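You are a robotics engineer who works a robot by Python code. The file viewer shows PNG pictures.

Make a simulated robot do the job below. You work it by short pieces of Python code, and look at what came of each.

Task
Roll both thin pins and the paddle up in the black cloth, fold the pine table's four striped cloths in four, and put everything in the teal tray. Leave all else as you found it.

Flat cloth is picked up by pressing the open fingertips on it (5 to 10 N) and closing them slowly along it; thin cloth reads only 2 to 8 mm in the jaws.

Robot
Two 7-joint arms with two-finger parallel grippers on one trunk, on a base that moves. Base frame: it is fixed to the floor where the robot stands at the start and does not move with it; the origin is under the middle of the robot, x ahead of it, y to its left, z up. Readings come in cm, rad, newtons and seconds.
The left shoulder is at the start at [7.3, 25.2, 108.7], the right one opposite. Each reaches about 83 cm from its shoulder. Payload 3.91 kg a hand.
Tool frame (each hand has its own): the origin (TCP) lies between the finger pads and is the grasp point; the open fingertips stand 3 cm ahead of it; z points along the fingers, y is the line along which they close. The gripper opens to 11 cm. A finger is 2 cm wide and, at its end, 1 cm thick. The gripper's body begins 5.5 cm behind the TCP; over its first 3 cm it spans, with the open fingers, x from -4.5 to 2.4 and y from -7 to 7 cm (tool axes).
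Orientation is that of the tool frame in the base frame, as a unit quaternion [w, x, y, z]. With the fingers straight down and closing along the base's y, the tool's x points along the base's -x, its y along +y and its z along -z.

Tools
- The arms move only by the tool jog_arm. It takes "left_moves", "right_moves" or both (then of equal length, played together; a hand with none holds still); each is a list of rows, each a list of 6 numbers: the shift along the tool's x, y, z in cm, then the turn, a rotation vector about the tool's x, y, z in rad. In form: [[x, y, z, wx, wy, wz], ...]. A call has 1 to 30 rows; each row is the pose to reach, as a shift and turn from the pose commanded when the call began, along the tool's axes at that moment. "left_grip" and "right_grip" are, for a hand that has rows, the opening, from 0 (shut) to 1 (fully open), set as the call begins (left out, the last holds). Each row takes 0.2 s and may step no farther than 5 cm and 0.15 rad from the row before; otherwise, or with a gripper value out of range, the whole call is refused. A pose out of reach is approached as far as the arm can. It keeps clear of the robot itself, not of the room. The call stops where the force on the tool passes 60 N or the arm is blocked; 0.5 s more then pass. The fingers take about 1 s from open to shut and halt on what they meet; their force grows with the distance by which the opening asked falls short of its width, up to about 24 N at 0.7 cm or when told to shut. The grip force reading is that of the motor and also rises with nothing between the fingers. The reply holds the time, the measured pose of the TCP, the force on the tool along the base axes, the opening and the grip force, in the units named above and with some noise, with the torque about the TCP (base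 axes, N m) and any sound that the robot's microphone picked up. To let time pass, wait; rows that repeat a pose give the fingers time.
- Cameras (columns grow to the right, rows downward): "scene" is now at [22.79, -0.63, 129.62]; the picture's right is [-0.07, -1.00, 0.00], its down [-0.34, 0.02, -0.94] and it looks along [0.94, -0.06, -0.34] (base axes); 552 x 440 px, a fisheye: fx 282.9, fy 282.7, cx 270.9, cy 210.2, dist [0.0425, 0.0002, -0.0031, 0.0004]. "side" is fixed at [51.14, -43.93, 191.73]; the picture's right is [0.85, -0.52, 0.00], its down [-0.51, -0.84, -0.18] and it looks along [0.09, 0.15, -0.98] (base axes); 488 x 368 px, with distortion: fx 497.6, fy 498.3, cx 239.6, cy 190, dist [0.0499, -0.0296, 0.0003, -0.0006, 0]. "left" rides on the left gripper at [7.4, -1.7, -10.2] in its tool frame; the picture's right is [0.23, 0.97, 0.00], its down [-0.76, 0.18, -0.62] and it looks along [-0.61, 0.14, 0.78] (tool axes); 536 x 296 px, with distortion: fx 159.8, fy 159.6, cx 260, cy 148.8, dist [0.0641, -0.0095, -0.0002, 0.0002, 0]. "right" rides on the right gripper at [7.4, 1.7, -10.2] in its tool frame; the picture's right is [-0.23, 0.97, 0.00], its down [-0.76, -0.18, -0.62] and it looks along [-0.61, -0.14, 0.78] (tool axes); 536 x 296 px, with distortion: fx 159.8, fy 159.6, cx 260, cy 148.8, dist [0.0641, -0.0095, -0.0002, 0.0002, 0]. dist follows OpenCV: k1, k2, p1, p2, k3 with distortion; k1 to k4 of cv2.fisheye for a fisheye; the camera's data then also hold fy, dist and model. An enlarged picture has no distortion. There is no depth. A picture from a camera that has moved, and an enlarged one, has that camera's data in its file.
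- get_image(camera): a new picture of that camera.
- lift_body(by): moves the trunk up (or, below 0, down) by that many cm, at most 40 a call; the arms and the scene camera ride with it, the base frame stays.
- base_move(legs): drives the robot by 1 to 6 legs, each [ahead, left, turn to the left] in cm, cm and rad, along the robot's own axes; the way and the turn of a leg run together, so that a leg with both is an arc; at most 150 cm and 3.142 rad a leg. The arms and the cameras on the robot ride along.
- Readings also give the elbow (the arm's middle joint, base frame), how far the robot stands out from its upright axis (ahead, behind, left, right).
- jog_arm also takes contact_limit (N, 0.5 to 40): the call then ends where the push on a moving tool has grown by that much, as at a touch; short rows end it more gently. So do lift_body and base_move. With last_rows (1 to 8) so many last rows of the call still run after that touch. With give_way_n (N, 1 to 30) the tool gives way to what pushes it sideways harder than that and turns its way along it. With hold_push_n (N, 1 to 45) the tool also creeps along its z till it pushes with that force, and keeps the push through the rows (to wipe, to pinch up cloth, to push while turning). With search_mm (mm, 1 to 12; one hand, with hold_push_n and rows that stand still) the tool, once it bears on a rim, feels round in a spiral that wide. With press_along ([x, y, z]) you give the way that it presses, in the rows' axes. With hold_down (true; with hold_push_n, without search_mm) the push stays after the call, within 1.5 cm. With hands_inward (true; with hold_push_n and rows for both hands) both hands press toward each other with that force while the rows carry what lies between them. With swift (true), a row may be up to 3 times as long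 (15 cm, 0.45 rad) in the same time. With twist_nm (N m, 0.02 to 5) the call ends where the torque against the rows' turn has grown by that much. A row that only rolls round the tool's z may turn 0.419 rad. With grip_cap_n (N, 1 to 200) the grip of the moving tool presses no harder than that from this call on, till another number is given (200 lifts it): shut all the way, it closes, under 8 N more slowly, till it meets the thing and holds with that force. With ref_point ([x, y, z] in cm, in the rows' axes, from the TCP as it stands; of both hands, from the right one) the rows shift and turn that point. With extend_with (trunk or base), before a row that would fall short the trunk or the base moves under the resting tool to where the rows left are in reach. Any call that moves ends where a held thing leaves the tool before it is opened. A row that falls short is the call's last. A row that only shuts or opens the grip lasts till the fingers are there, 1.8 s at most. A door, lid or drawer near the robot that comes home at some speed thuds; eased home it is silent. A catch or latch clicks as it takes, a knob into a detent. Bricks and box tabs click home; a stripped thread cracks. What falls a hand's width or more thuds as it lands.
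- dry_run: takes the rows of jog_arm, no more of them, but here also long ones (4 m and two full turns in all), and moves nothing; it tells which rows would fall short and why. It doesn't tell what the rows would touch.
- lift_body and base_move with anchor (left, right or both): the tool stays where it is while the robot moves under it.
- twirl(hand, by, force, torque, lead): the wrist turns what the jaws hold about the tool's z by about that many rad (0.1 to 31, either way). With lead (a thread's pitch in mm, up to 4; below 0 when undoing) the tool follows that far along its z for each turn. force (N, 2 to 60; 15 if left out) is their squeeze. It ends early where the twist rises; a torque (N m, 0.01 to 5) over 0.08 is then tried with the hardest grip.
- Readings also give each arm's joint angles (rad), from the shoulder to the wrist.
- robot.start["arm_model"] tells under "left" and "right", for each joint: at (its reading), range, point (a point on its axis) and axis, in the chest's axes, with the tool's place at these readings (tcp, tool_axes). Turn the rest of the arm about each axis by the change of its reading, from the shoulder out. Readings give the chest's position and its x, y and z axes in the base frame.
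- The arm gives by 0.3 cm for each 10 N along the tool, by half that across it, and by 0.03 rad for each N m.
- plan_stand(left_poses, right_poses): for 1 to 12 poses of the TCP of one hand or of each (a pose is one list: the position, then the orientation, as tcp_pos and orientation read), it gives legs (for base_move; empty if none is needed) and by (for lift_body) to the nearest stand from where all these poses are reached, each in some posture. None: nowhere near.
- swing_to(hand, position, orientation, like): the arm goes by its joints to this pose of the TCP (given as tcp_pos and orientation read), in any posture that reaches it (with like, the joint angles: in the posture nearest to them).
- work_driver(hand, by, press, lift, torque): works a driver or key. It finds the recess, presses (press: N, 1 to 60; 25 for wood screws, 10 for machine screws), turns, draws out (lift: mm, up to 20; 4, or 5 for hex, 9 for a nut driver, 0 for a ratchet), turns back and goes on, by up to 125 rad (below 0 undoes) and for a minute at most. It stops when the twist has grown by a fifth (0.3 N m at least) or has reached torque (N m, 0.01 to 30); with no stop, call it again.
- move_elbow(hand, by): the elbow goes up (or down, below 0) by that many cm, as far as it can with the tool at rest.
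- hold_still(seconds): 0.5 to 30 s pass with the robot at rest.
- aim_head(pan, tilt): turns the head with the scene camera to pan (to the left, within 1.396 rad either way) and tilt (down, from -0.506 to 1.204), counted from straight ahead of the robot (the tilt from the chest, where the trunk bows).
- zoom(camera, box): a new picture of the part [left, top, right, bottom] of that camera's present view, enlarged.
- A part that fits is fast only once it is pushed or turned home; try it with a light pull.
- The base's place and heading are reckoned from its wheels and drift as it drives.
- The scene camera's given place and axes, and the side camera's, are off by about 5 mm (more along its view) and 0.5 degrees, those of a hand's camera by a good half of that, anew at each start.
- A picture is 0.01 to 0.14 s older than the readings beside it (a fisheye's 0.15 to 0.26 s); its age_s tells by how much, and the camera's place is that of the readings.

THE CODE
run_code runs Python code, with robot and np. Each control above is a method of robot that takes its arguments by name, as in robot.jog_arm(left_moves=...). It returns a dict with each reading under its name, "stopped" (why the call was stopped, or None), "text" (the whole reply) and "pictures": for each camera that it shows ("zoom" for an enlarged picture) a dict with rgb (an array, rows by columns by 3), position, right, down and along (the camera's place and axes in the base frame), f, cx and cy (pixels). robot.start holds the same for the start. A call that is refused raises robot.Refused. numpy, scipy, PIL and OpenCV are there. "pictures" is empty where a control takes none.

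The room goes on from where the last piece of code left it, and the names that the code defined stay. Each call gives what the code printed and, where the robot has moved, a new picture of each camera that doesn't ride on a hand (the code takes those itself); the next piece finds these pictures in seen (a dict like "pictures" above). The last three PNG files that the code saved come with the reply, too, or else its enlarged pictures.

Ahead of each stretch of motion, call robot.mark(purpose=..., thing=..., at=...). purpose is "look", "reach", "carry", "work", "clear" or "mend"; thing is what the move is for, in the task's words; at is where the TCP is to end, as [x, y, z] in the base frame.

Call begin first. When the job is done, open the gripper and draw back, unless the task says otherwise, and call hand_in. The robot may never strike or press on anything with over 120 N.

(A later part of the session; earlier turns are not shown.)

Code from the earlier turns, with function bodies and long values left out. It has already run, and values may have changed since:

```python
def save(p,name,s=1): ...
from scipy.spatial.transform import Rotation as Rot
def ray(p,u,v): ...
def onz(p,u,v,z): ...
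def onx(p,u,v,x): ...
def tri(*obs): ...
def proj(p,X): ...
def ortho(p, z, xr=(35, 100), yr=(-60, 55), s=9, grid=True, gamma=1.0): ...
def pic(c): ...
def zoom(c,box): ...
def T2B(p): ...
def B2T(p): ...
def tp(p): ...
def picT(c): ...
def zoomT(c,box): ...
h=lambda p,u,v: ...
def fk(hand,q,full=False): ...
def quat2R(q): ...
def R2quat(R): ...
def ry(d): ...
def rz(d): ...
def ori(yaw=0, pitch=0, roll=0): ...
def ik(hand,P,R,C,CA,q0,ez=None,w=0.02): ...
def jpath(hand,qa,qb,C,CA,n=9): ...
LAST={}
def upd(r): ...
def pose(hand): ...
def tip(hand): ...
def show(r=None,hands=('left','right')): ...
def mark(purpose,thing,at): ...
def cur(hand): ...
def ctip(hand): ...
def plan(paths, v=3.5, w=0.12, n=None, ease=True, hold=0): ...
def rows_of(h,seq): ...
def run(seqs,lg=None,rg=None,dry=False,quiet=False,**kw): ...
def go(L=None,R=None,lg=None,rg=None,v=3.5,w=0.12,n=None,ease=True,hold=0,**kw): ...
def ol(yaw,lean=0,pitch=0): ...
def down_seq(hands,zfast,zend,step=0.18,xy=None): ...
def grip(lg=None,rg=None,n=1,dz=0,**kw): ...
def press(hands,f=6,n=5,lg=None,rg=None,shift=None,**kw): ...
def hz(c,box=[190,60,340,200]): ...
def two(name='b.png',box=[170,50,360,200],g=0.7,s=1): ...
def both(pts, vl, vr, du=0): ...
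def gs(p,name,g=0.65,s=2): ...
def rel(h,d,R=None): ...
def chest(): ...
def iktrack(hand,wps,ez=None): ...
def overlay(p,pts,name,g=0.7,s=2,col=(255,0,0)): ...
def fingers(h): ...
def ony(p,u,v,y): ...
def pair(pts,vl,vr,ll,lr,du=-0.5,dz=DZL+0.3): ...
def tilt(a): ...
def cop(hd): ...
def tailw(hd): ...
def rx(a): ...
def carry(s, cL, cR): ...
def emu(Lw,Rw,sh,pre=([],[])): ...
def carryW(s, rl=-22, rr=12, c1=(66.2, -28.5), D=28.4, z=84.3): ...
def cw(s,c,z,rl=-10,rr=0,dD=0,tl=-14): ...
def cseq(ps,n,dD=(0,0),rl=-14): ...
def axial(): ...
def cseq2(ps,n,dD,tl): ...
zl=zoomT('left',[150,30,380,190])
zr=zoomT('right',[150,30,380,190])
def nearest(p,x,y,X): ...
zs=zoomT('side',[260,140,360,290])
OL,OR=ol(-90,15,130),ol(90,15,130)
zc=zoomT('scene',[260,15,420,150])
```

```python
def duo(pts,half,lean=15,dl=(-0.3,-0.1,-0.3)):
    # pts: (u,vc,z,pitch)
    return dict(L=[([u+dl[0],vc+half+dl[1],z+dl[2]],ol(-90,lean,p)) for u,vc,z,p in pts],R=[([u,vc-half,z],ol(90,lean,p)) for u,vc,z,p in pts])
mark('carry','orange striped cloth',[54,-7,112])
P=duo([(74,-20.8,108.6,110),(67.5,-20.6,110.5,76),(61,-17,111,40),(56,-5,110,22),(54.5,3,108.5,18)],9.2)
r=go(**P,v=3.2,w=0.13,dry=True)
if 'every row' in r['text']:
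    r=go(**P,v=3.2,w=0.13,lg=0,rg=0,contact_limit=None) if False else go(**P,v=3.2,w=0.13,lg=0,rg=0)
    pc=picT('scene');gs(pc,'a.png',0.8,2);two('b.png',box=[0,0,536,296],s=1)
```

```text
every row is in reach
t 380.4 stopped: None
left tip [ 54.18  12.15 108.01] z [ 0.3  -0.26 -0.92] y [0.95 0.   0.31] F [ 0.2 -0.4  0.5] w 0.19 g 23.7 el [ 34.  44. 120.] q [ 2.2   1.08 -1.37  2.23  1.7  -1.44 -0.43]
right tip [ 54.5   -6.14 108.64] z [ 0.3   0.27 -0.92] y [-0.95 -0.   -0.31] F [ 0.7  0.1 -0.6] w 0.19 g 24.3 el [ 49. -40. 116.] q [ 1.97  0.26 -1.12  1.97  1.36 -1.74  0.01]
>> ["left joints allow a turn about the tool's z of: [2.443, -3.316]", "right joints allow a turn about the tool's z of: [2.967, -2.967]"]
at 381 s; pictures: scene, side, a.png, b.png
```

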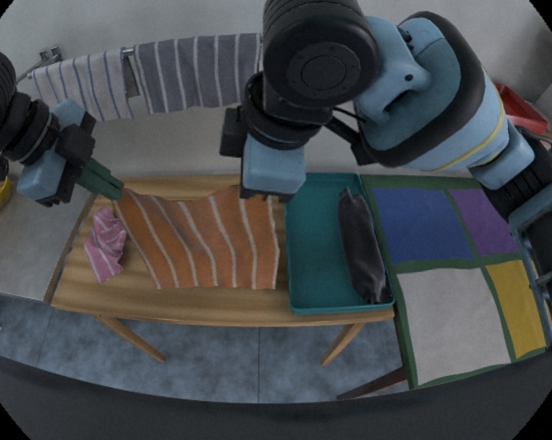

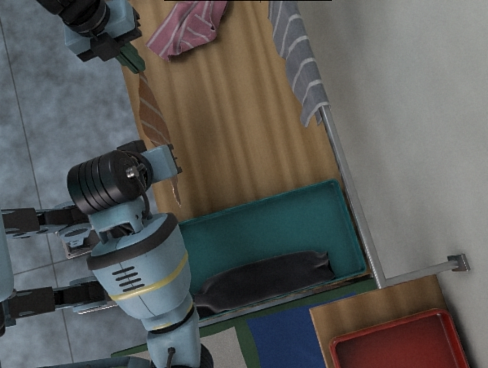

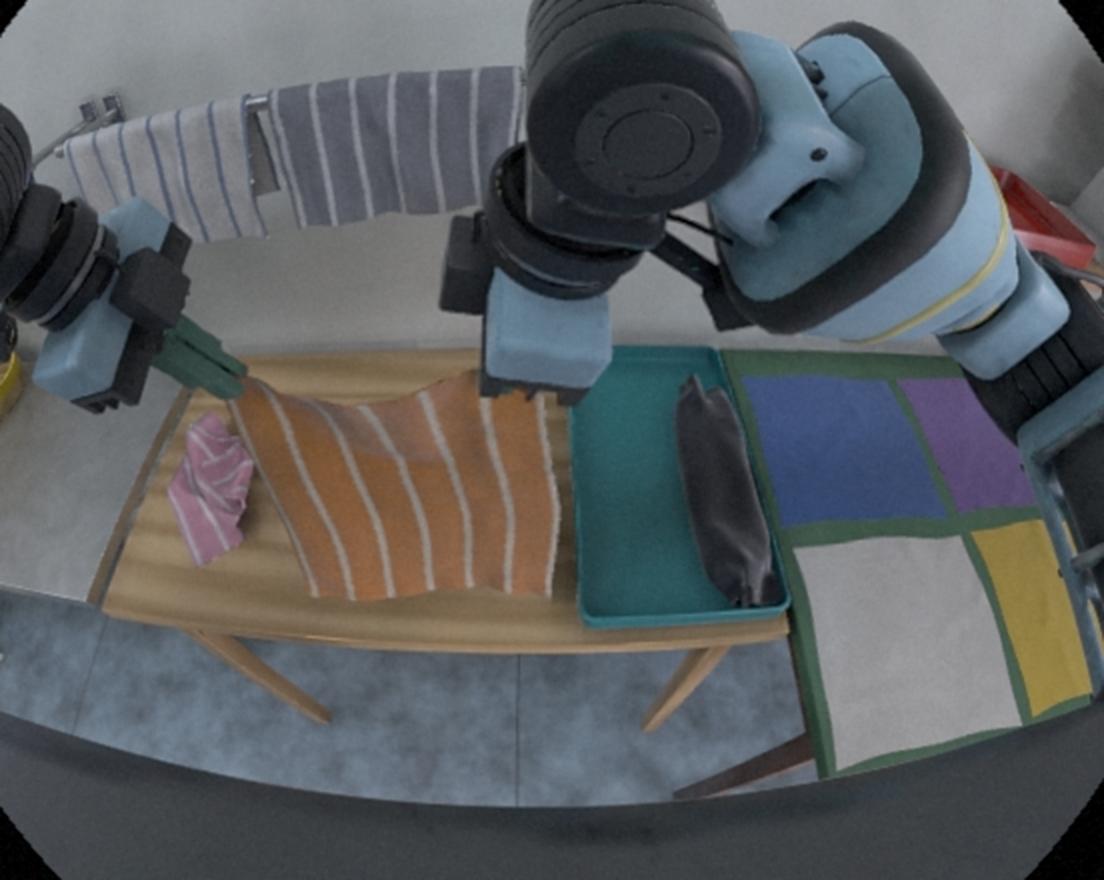

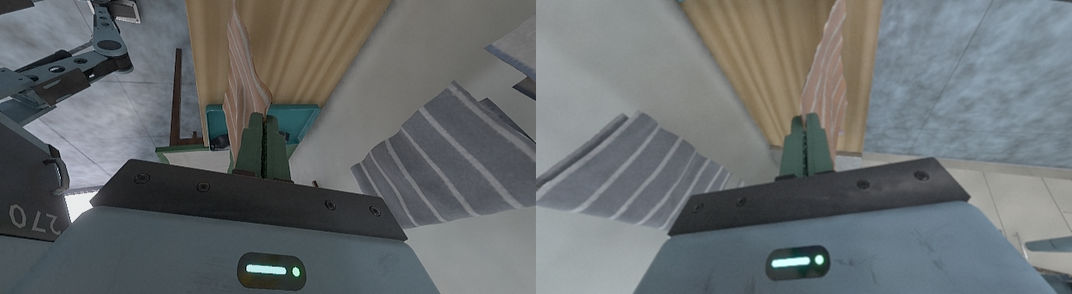

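```python
pc=picT('scene');ps=picT('side');zc=zoomT('scene',[100,160,300,320]);zs=zoomT('side',[120,50,240,220])
gs(zc,'a.png',0.8,1.6);gs(zs,'b.png',0.8,2)
for x,y in [(313,597),(551,596),(430,590),(375,406)]: print(onx(pc,x/2,y/2,54.2))
```

```text
[54.2  18.49 72.03]
[54.2  -9.84 74.88]
[54.2   3.36 75.97]
[ 54.2    2.41 105.55]
at 383 s; pictures: a.png, b.png
```

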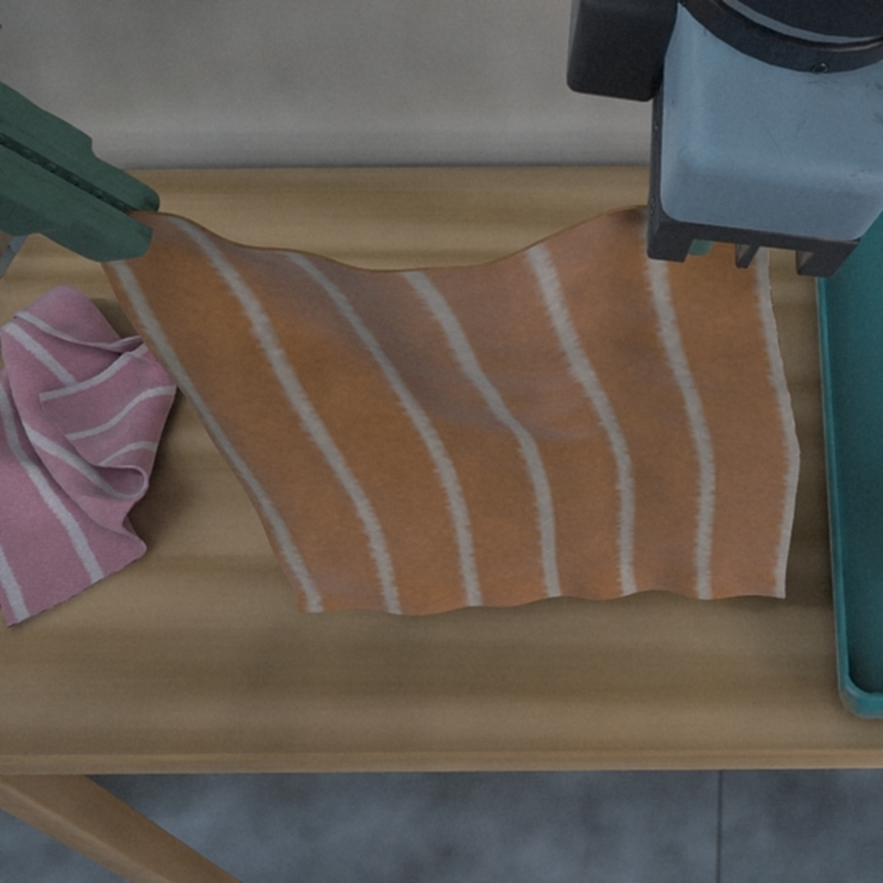

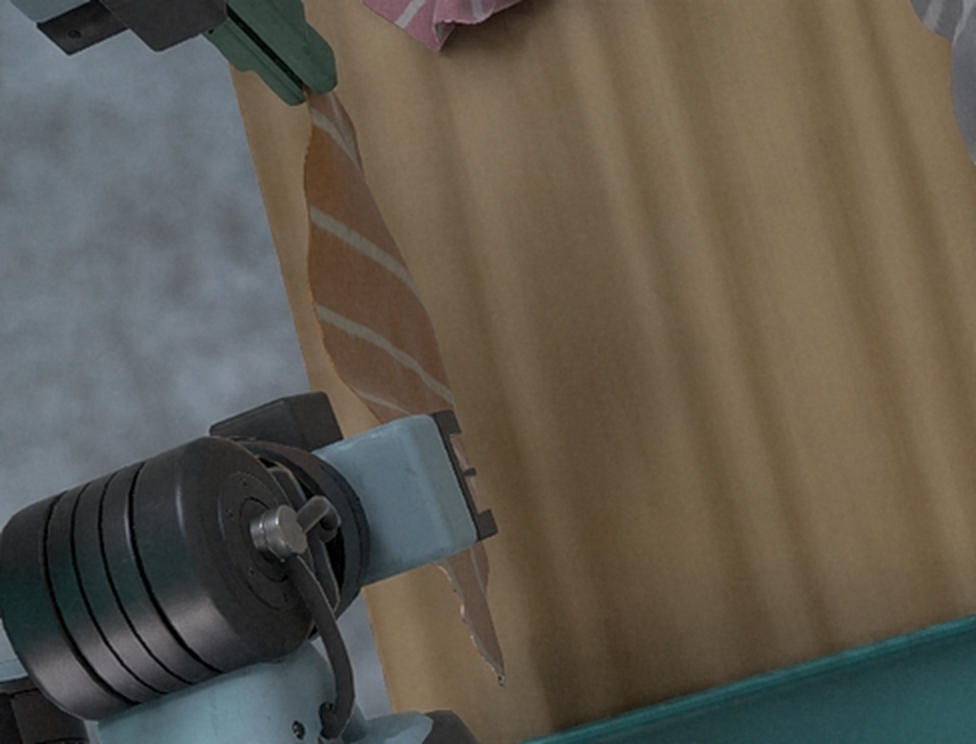

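```python
print(tri((zc,786/1.6,598/1.6),h(zs,502,686)))
print(tri((zc,415/1.6,271/1.6),h(zs,314,305)), tri((zc,290/1.6,253/1.6),h(zs,311,208)))
for x,y in [(302,611),(392,613),(550,597),(786,598)]: print(onx(zc,x/1.6,y/1.6,54.2))
```

```text
(array([53.47, -9.66, 82.48]), [0.15, 0.15])
(array([ 52.01,   2.54, 108.18]), [0.32, 0.32]) (array([ 52.87,   6.67, 108.06]), [0.23, 0.23])
[54.2  15.77 79.29]
[54.2  11.07 79.06]
[54.2   2.39 80.95]
[54.2  -9.83 80.86]
at 383 s; pictures: none, as the robot has not moved
```

```python
mark('work','orange striped cloth',[71.5,-6.3,90.3])
P=duo([(54.8,3.8,105.5,18),(56.8,4,103,16),(62,4,98,14),(72,4,87.8,12)],9.5)
r=go(**P,v=2.6,lg=0,rg=0)
zc=zoomT('scene',[110,170,300,330]);zs=zoomT('side',[120,50,290,220])
save(np.hstack([ortho(zs,78.3,(45,80),(-12,22),16,gamma=0.7),ortho(zc,78.3,(45,80),(-12,22),16,gamma=0.7)]),'a.png')
two('b.png',box=[0,0,536,296],s=1)
```

```text
t 386.6 stopped: None
left tip [71.62 13.47 87.21] z [ 0.2  -0.26 -0.94] y [0.98 0.01 0.21] F [-0.  -0.6  0.2] w 0.19 g 23.9 el [ 42.  37. 112.] q [ 1.83  0.75 -1.56  1.47  1.54 -1.13 -0.9 ]
right tip [72.02 -5.35 87.96] z [ 0.2   0.26 -0.94] y [-0.98  0.   -0.21] F [ 0.9  0.6 -0.5] w 0.19 g 24.2 el [ 49. -35. 107.] q [ 1.7   0.13 -1.29  1.18  1.17 -1.33 -0.6 ]
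>> ["left joints allow a turn about the tool's z of: [2.094, -3.84]", "right joints allow a turn about the tool's z of: [4.014, -2.443]"]
at 387 s; pictures: scene, side, a.png, b.png
```

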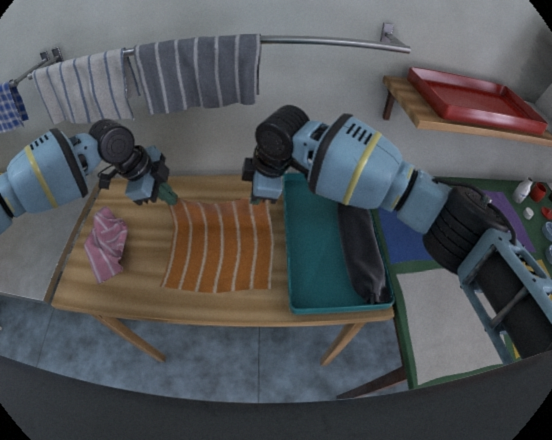

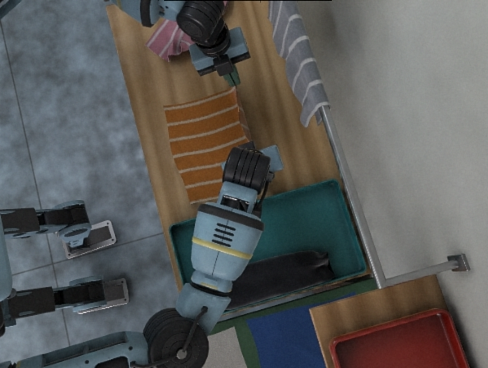

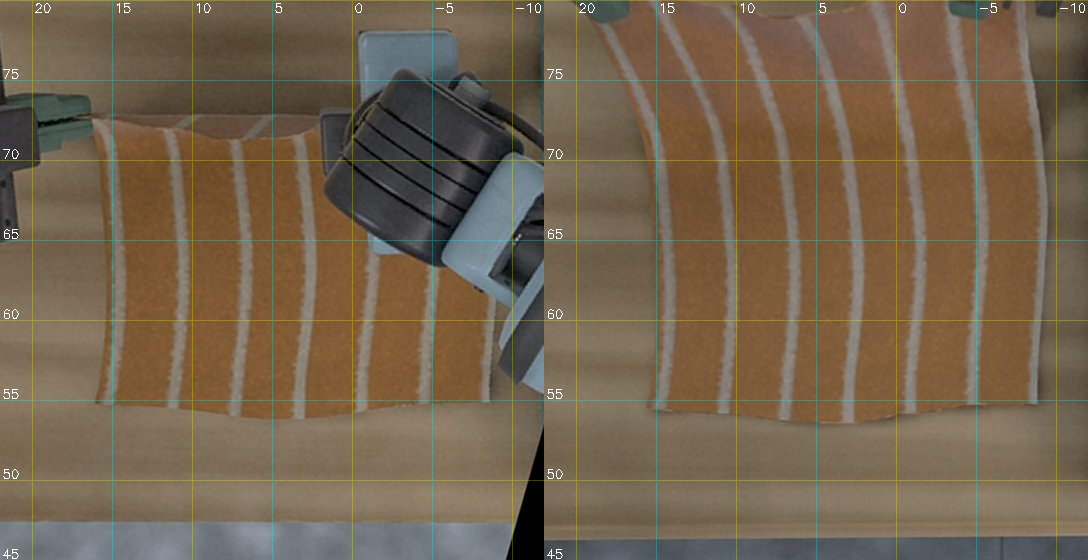

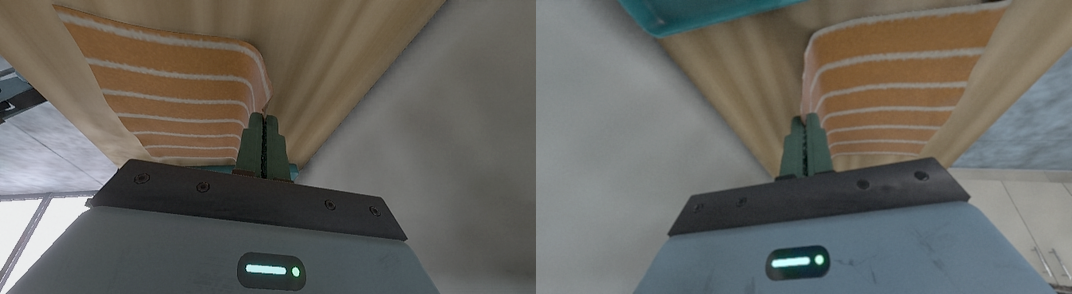

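```python
P=duo([(66,3.85,87,24),(60.2,3.8,84.4,40),(57.3,3.8,81.6,52),(56.6,3.8,80.3,55)],9.65)
r=go(**P,v=2.2,w=0.11,lg=0,rg=0)
zc=zoomT('scene',[110,170,300,330]);zs=zoomT('side',[120,50,290,220])
save(np.hstack([ortho(zs,78.5,(45,75),(-12,22),16,gamma=0.7),ortho(zc,78.5,(45,75),(-12,22),16,gamma=0.7)]),'a.png')
two('b.png',box=[130,30,400,200],s=1)
```

```text
t 389.4 stopped: None
left tip [56.2  13.33 79.74] z [ 0.79 -0.26 -0.56] y [0.58 0.01 0.82] F [ 0.  -1.1  0.9] w 0.19 g 24.5 el [ 28.  45. 104.] q [ 1.26  1.14 -1.66  2.26 -0.27 -0.88  0.17]
right tip [56.69 -5.65 80.39] z [ 0.79  0.26 -0.55] y [-0.57  0.   -0.82] F [ 0.9  0.4 -1. ] w 0.19 g 24.3 el [ 43. -42.  97.] q [ 1.38  0.32 -1.76  2.   -0.11 -1.42  0.17]
>> ["left joints allow a turn about the tool's z of: [3.665, -4.887]", "right joints allow a turn about the tool's z of: [3.491, -4.189]"]
at 389 s; pictures: scene, side, a.png, b.png
```

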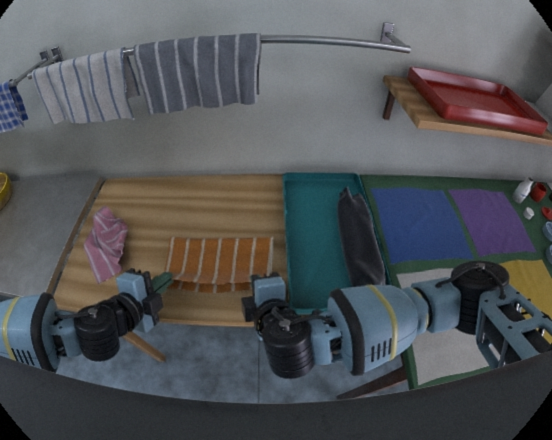

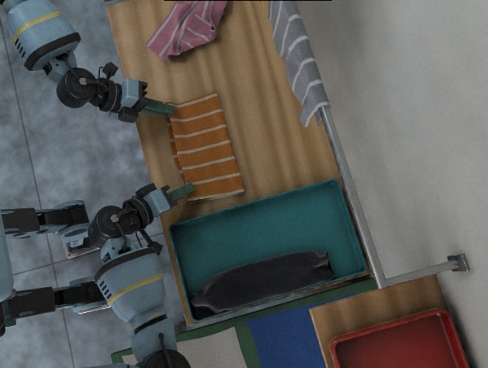

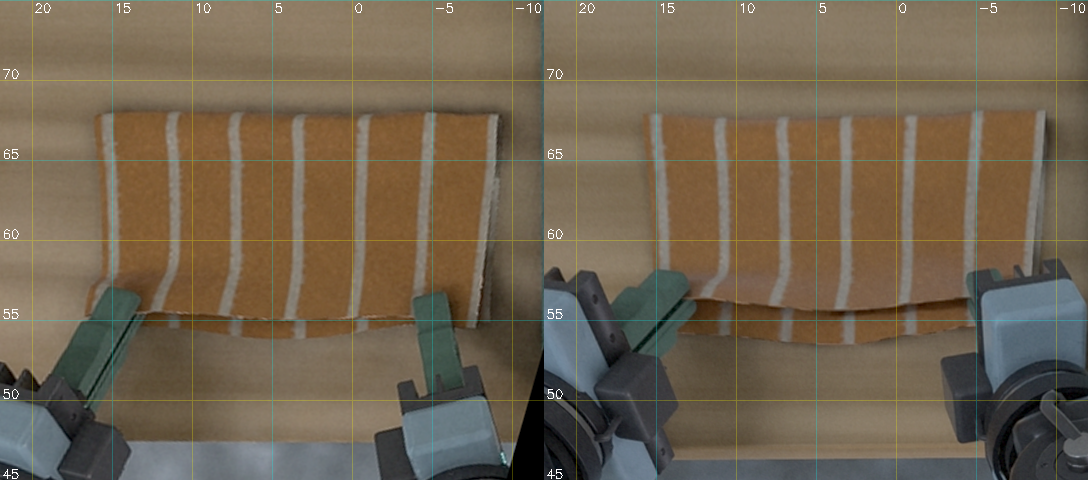

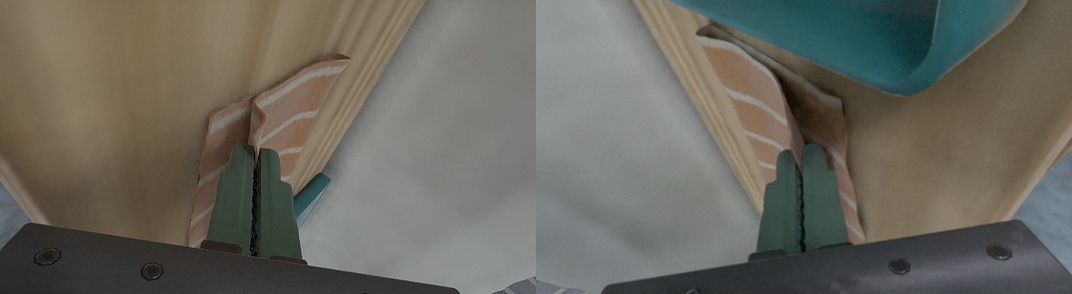

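```python
mark('clear','orange striped cloth',[50,-6.5,82.3])
r=go(L=[rel('left',[-0.6,0.1,0.1]),rel('left',[-4.5,1.0,0.6])],R=[rel('right',[-0.6,-0.1,0.1]),rel('right',[-4.2,-0.6,0.6])],lg=1.3,rg=1.3,n=5)
zs=zoomT('side',[120,50,290,220]);zc=zoomT('scene',[110,170,300,330])
save(np.hstack([ortho(zs,78.5,(45,75),(-12,22),16,gamma=0.7),ortho(zc,78.5,(45,75),(-12,22),16,gamma=0.7)]),'a.png')
```

```text
t 390.8 stopped: None
left tip [51.68 14.3  80.39] z [ 0.79 -0.26 -0.56] y [0.58 0.   0.82] F [ 0.2 -1.   0.8] w 1.3 g 0.0 el [ 26.  47. 105.] q [ 1.18  1.23 -1.67  2.37 -0.38 -0.91  0.2 ]
right tip [52.46 -6.27 81.05] z [ 0.79  0.26 -0.55] y [-0.57  0.   -0.82] F [ 0.9  0.2 -0.8] w 1.3 g 0.0 el [ 42. -42.  96.] q [ 1.35  0.33 -1.8   2.12 -0.17 -1.54  0.19]
>> ["left joints allow a turn about the tool's z of: [3.491, -4.887]", "right joints allow a turn about the tool's z of: [3.491, -2.793]"]
at 391 s; pictures: scene, side, a.png
```

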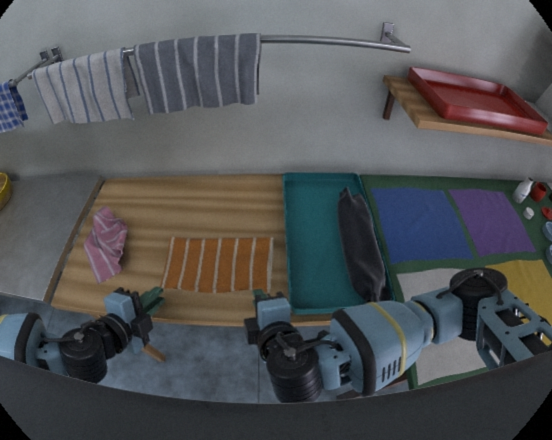

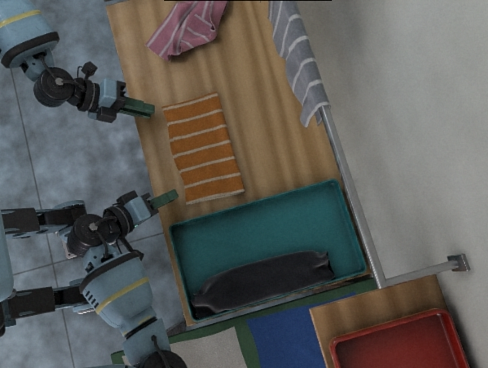

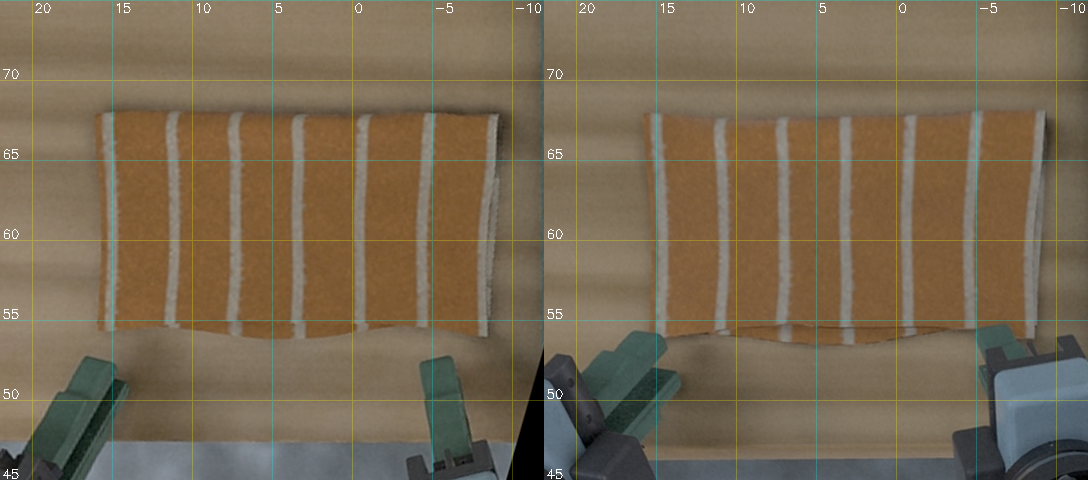

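```python
BASE={}
def tare(hd): BASE[hd]=(B2T(LAST[hd+'_wrist_force']).copy(),B2T(LAST[hd+'_moment']).copy())
def cop(hd):
    F=B2T(LAST[hd+'_wrist_force'])-BASE[hd][0];M=B2T(LAST[hd+'_moment'])-BASE[hd][1];P,R_=pose(hd);r=3*R_[:,2]/100
    return round(float((M-np.cross(r,F))@np.cross(R_[:,1],[0,0,1])/max(F[2],0.5)*100),2),F.round(1)
def level(hd,f=7,tol=0.55,tries=3):
    for i in range(tries):
        c,F=cop(hd);half=LAST[hd+'_width']/2+0.5;print('cop',c,F)
        if abs(c)<tol*half and F[2]>3: return True
        t,R_=ctip(hd);a=np.radians(0.55 if abs(c)>=tol*half else 0)*np.sign(c)
        ax=np.cross(R_[:,1],[0,0,1]);ax/=np.linalg.norm(ax);Rn=Rot.from_rotvec(ax*a).as_matrix()@R_
        run({hd:[(t-3*Rn[:,2],Rn)]*2},hold_push_n=f,press_along=[float(x) for x in R_.T@np.array([0,0,-1.])],quiet=True)
    print('cop',cop(hd));return False
mark('reach','orange striped cloth',[61,3.3,81.5])
Rm=ol(0,5)
r=go(R=[([54,-3.5,84],ol(55,10,35)),([60,2.5,83.5],ol(10,6,5)),([61.2,3.3,79.2],Rm)],rg=8,v=3.5,w=0.14)
tare('right')
r=press(['right'],7,5);level('right')
gs(zoomT('right',[150,40,400,190]),'a.png',0.7,2)
```

```text
t 394.5 stopped: None
right tip [61.26  3.46 79.36] z [ 0.09  0.   -1.  ] y [-0.  1.  0.] F [ 0.7  0.6 -0.8] w 8.0 g 0.1 el [ 42. -22.  98.] q [ 1.34 -0.29 -1.    1.02  0.55 -1.7   1.01]
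>> ["right joints allow a turn about the tool's z of: [0.175, -4.189]"]
t 395.7 stopped: None
right tip [61.26  3.53 78.32] z [ 0.09  0.   -1.  ] y [-0.  1.  0.] F [ 0.7 -0.9 10.2] w 8.02 g 0.4 el [ 42. -22.  98.] q [ 1.33 -0.3  -1.01  0.99  0.53 -1.68  1.  ]
>> ["right joints allow a turn about the tool's z of: [0.175, -4.189]"]
cop -2.3 [-0.  -1.5 11. ]
at 396 s; pictures: scene, side, a.png
```

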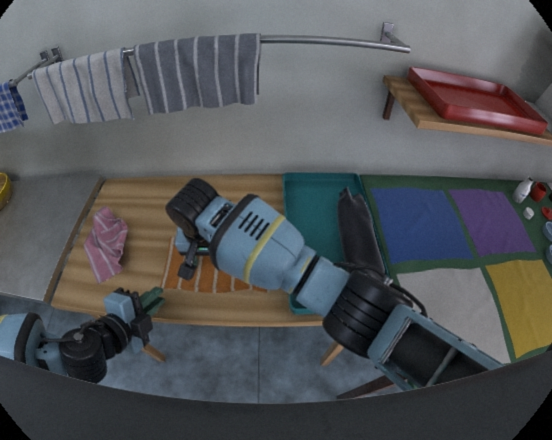

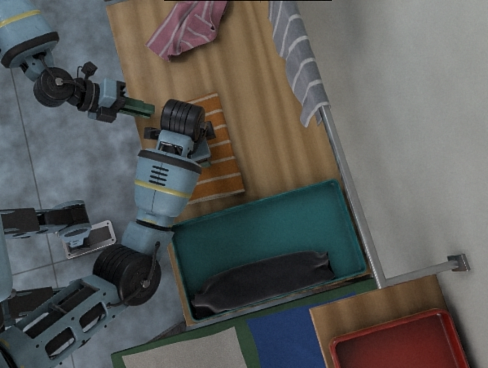

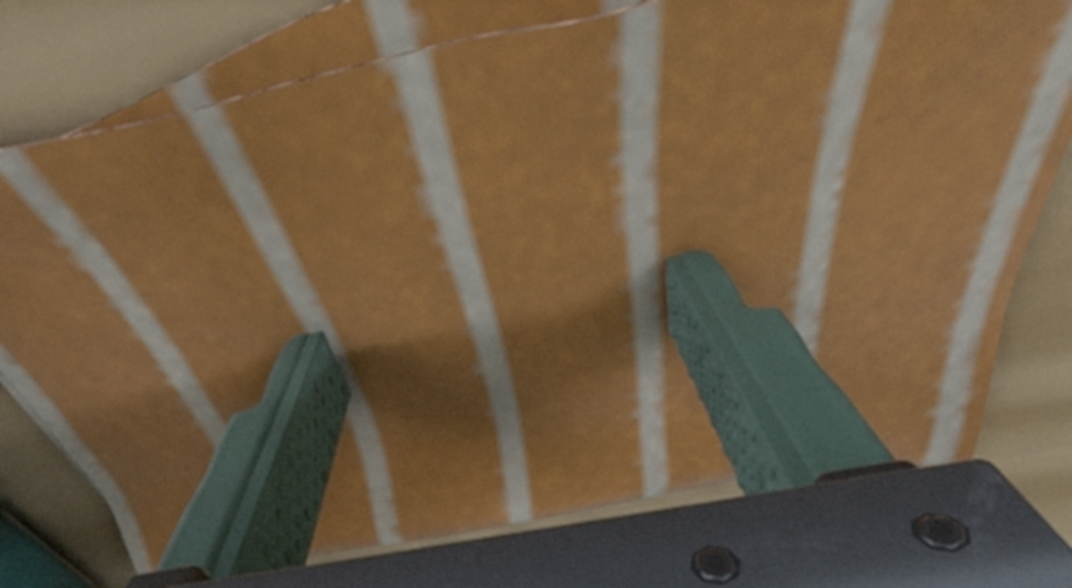

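```python
mark('work','orange striped cloth',[61,3.4,94])
r=press(['right'],7,8,rg=0,grip_cap_n=200)
gs(zoomT('right',[150,20,400,190]),'a.png',0.7,2)
zs=zoomT('side',[140,70,270,220]);gs(zs,'b.png',0.7,2)
gs(zoomT('left',[170,30,420,200]),'c.png',0.7,2)
```

```text
t 402.3 stopped: None
right tip [61.24  3.55 78.33] z [ 0.09  0.01 -1.  ] y [-0.    1.    0.01] F [0.6 0.7 7.2] w 0.5 g 4.8 el [ 42. -22.  98.] q [ 1.32 -0.3  -1.01  1.    0.53 -1.68  1.  ]
>> ["right joints allow a turn about the tool's z of: [0.175, -4.189]"]
at 402 s; pictures: scene, side, a.png, b.png, c.png
```

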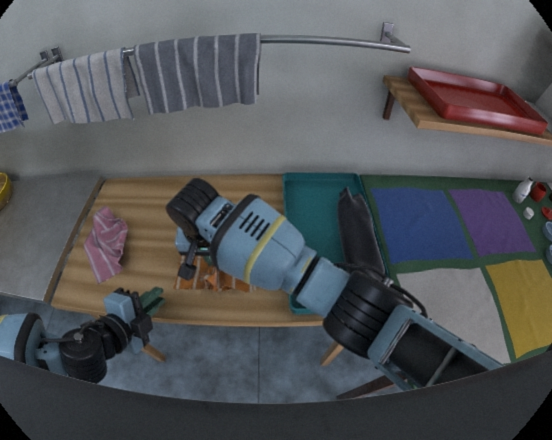

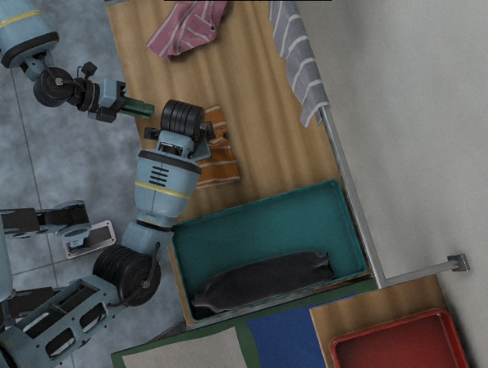

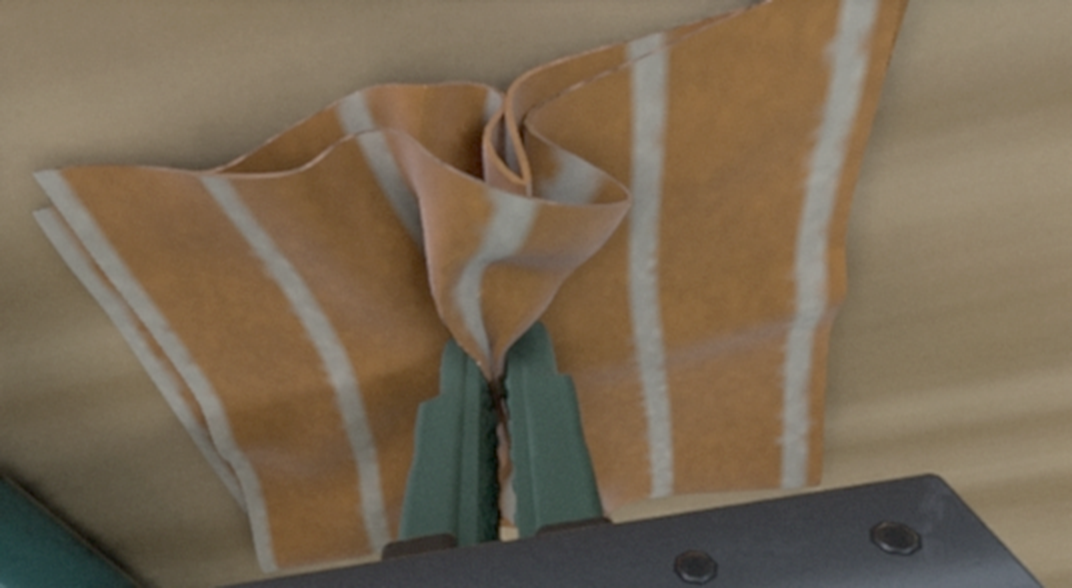

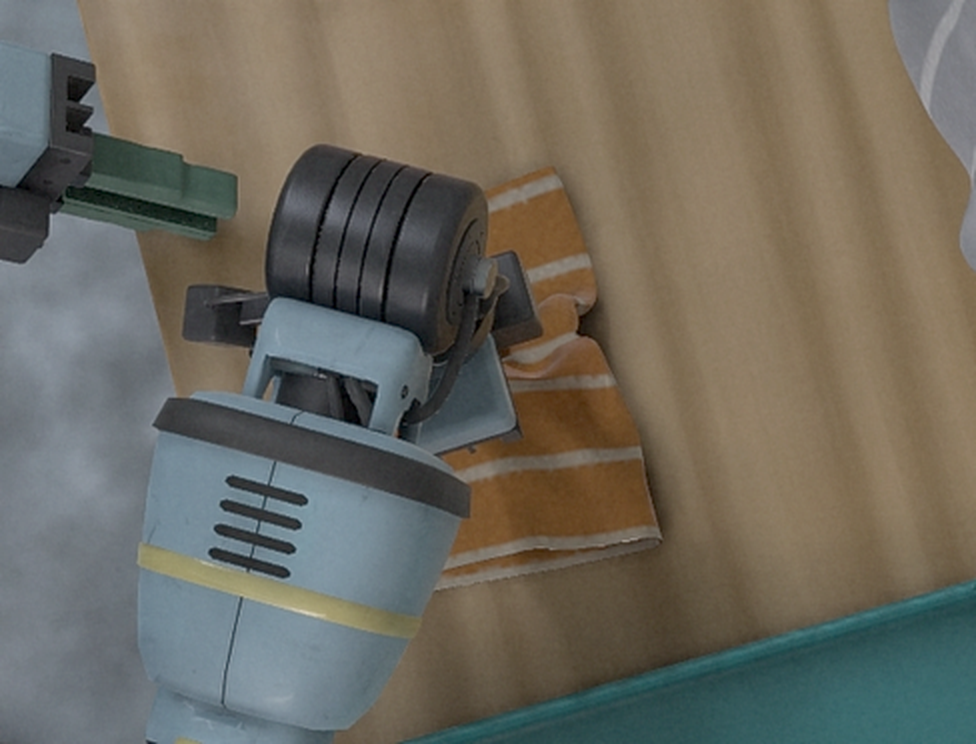

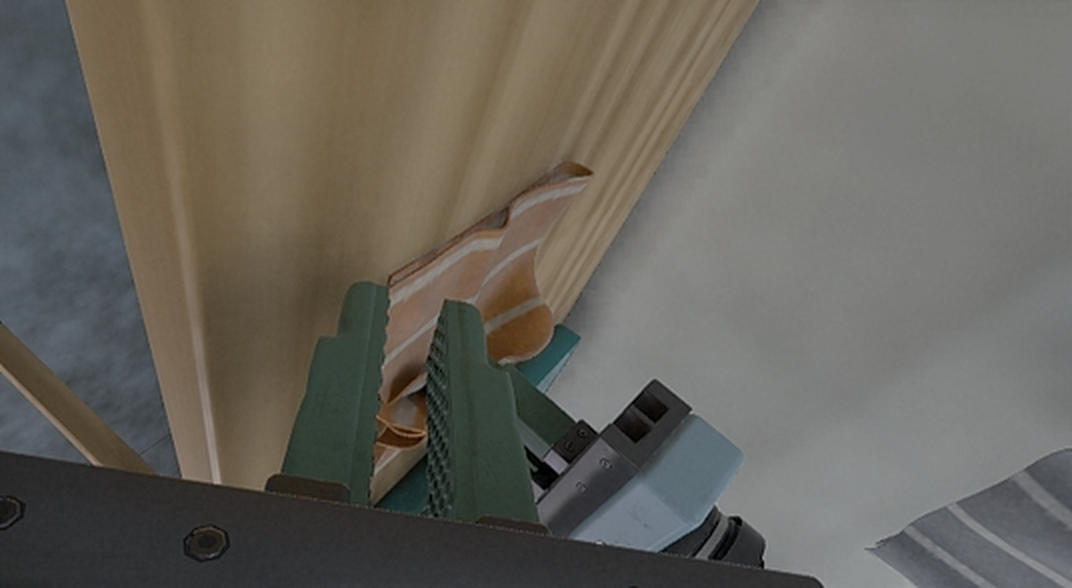

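```python
mark('carry','orange striped cloth',[70,-9,94.5])
r=go(R=[([61.5,3.3,84],Rm),([63,0,90.5],Rm),([68,-7,91.5],Rm)],rg=0,v=2.6,grip_cap_n=200)
zs=zoomT('side',[160,170,390,335]);save(ortho(zs,79.5,(45,92),(-38,-6),16,gamma=0.6),'b.png')
gs(zoomT('right',[120,0,420,200]),'a.png',0.7,2)
gs(zoomT('left',[170,0,450,220]),'c.png',0.7,2)
```

```text
t 404.9 stopped: None
right tip [68.03 -7.06 91.2 ] z [ 0.08 -0.   -1.  ] y [ 0.01  1.   -0.  ] F [ 0.6  0.5 -0.8] w 0.5 g 3.8 el [ 48. -31. 106.] q [ 1.66 -0.   -1.09  1.17  0.98 -1.8   1.01]
>> ["right joints allow a turn about the tool's z of: [2.269, -4.014]"]
at 406 s; pictures: scene, side, b.png, a.png, c.png
```

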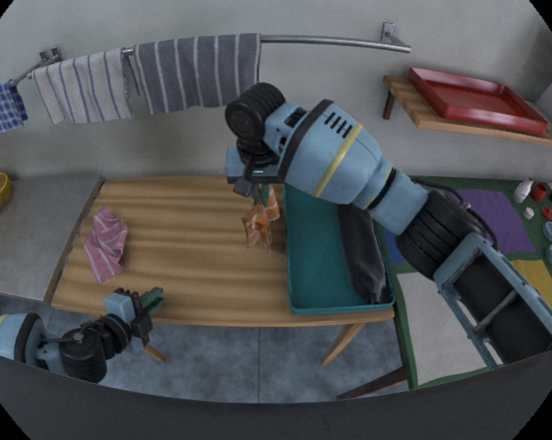

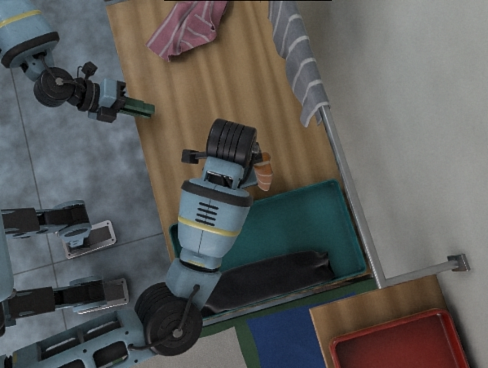

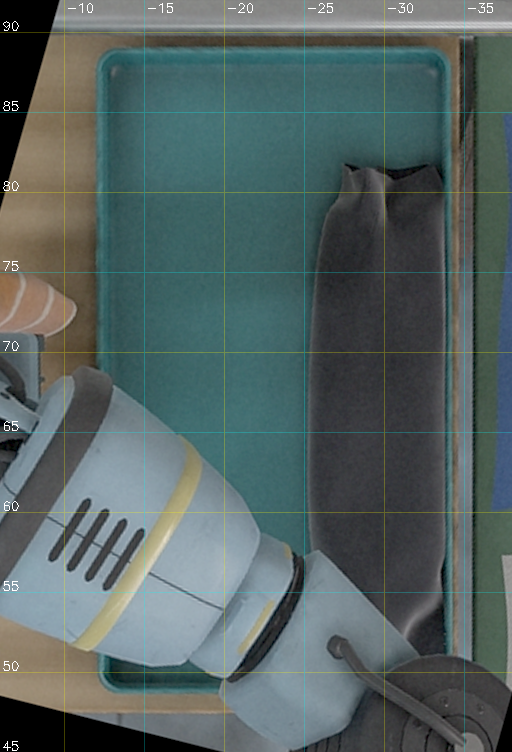

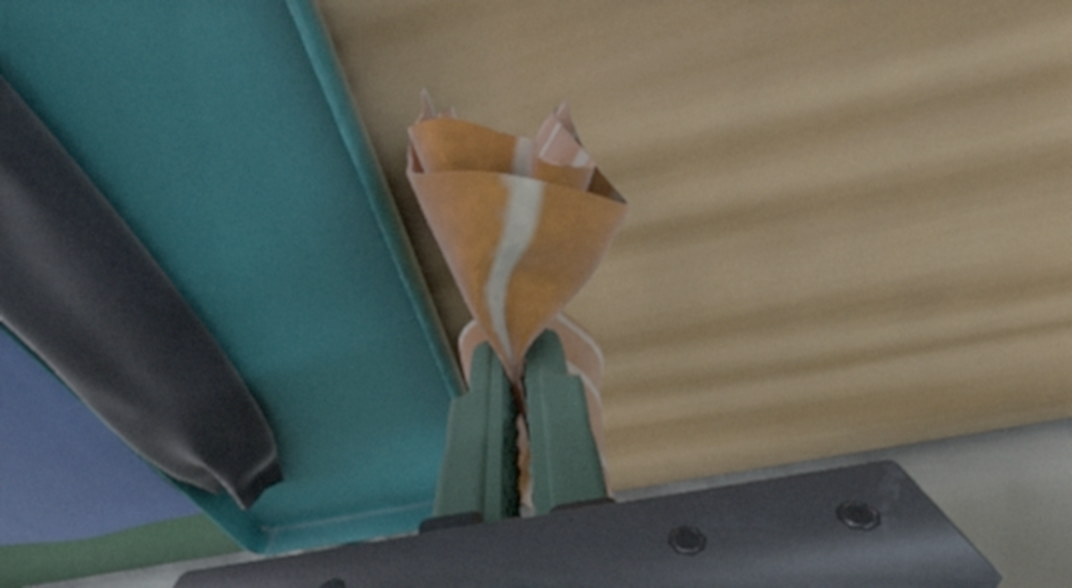

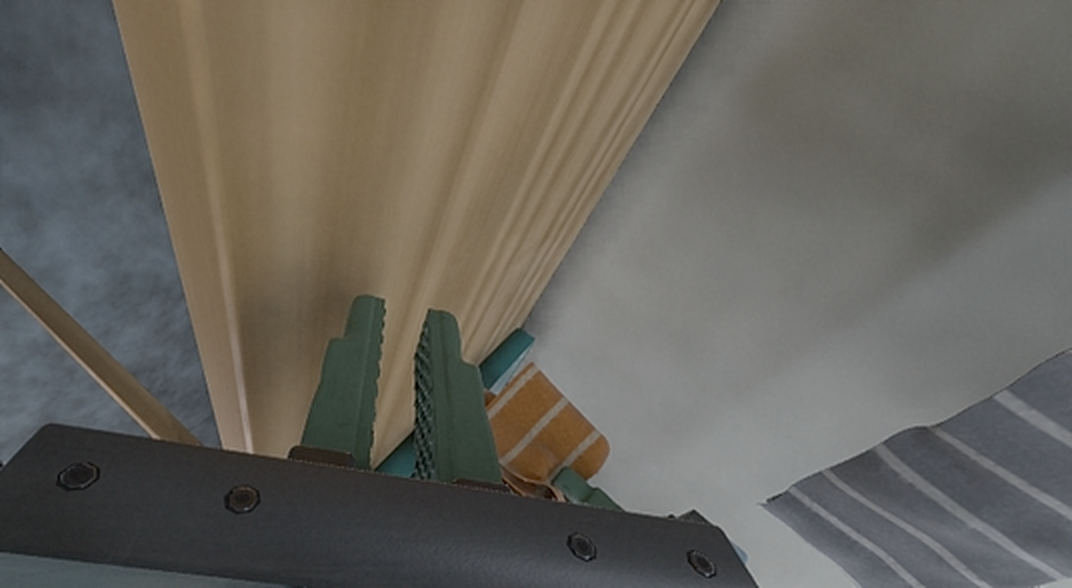

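```python
show()
ps=picT('side'); pc=picT('scene')
gs(ps,'a_side.png',1.0,2); gs(pc,'a_scene.png',1.0,2)
```

```text
left tip [51.71 14.3  80.4 ] z [ 0.79 -0.26 -0.56] y [0.58 0.   0.82] F [-0.  -1.   0.8] w 1.3 g 0.1 el [ 26.  47. 105.] q [ 1.18  1.23 -1.67  2.37 -0.38 -0.91  0.2 ]
right tip [68.03 -7.06 91.2 ] z [ 0.08 -0.   -1.  ] y [ 0.01  1.   -0.  ] F [ 0.6  0.5 -0.8] w 0.5 g 3.8 el [ 48. -31. 106.] q [ 1.66 -0.   -1.09  1.17  0.98 -1.8   1.01]
at 406 s; pictures: a_side.png, a_scene.png
```

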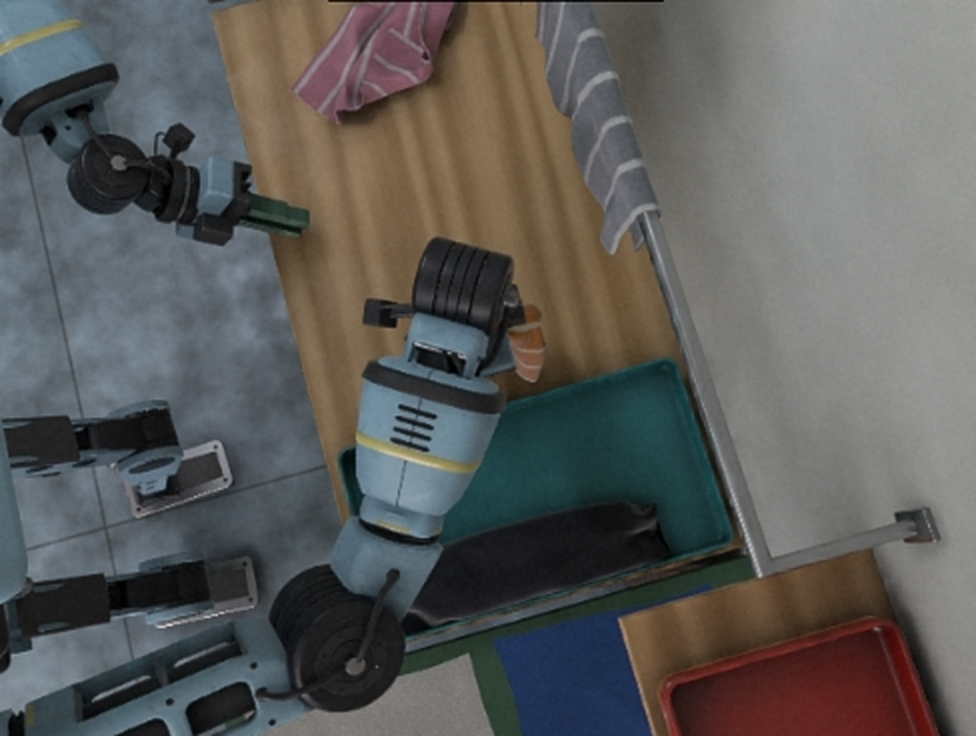

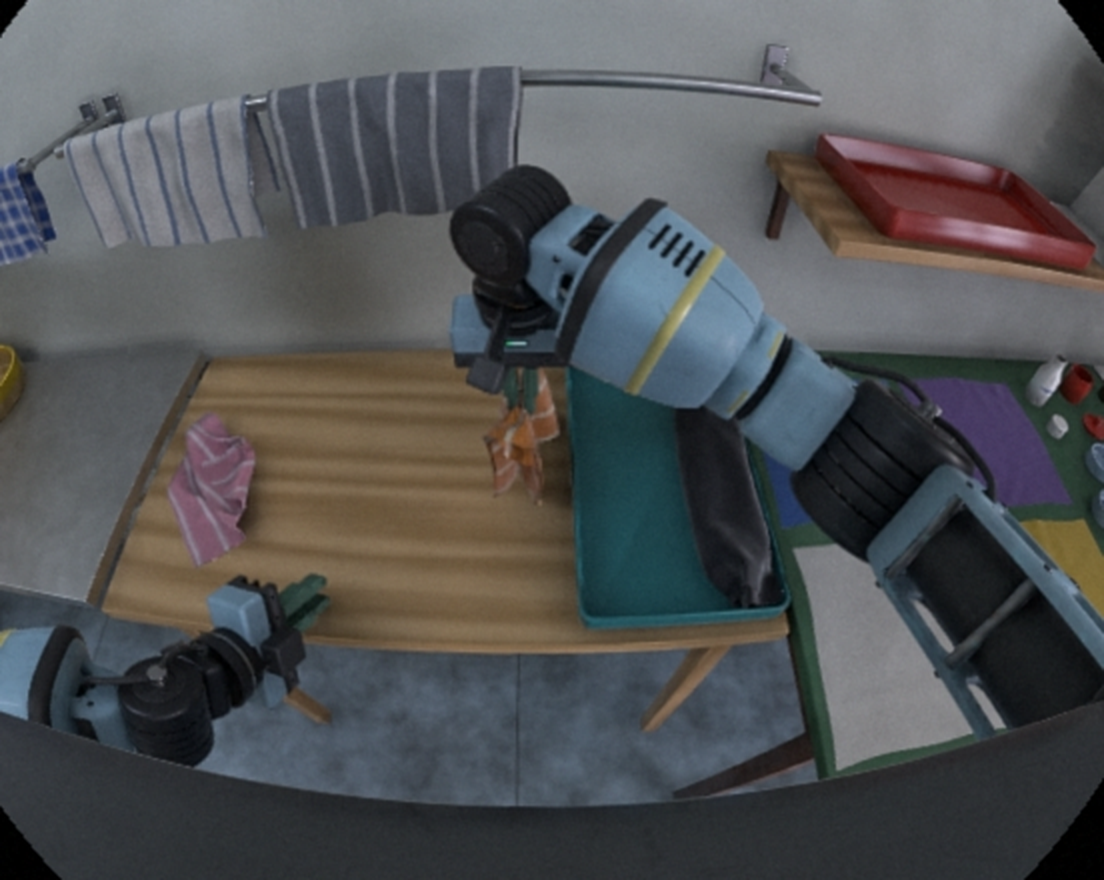

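```python
z1=zoomT('scene',[220,165,300,265]); gs(z1,'a1.png',0.8,2)
pl=picT('left'); gs(pl,'a2.png',0.8,2)
```

```text
at 406 s; pictures: a1.png, a2.png
```

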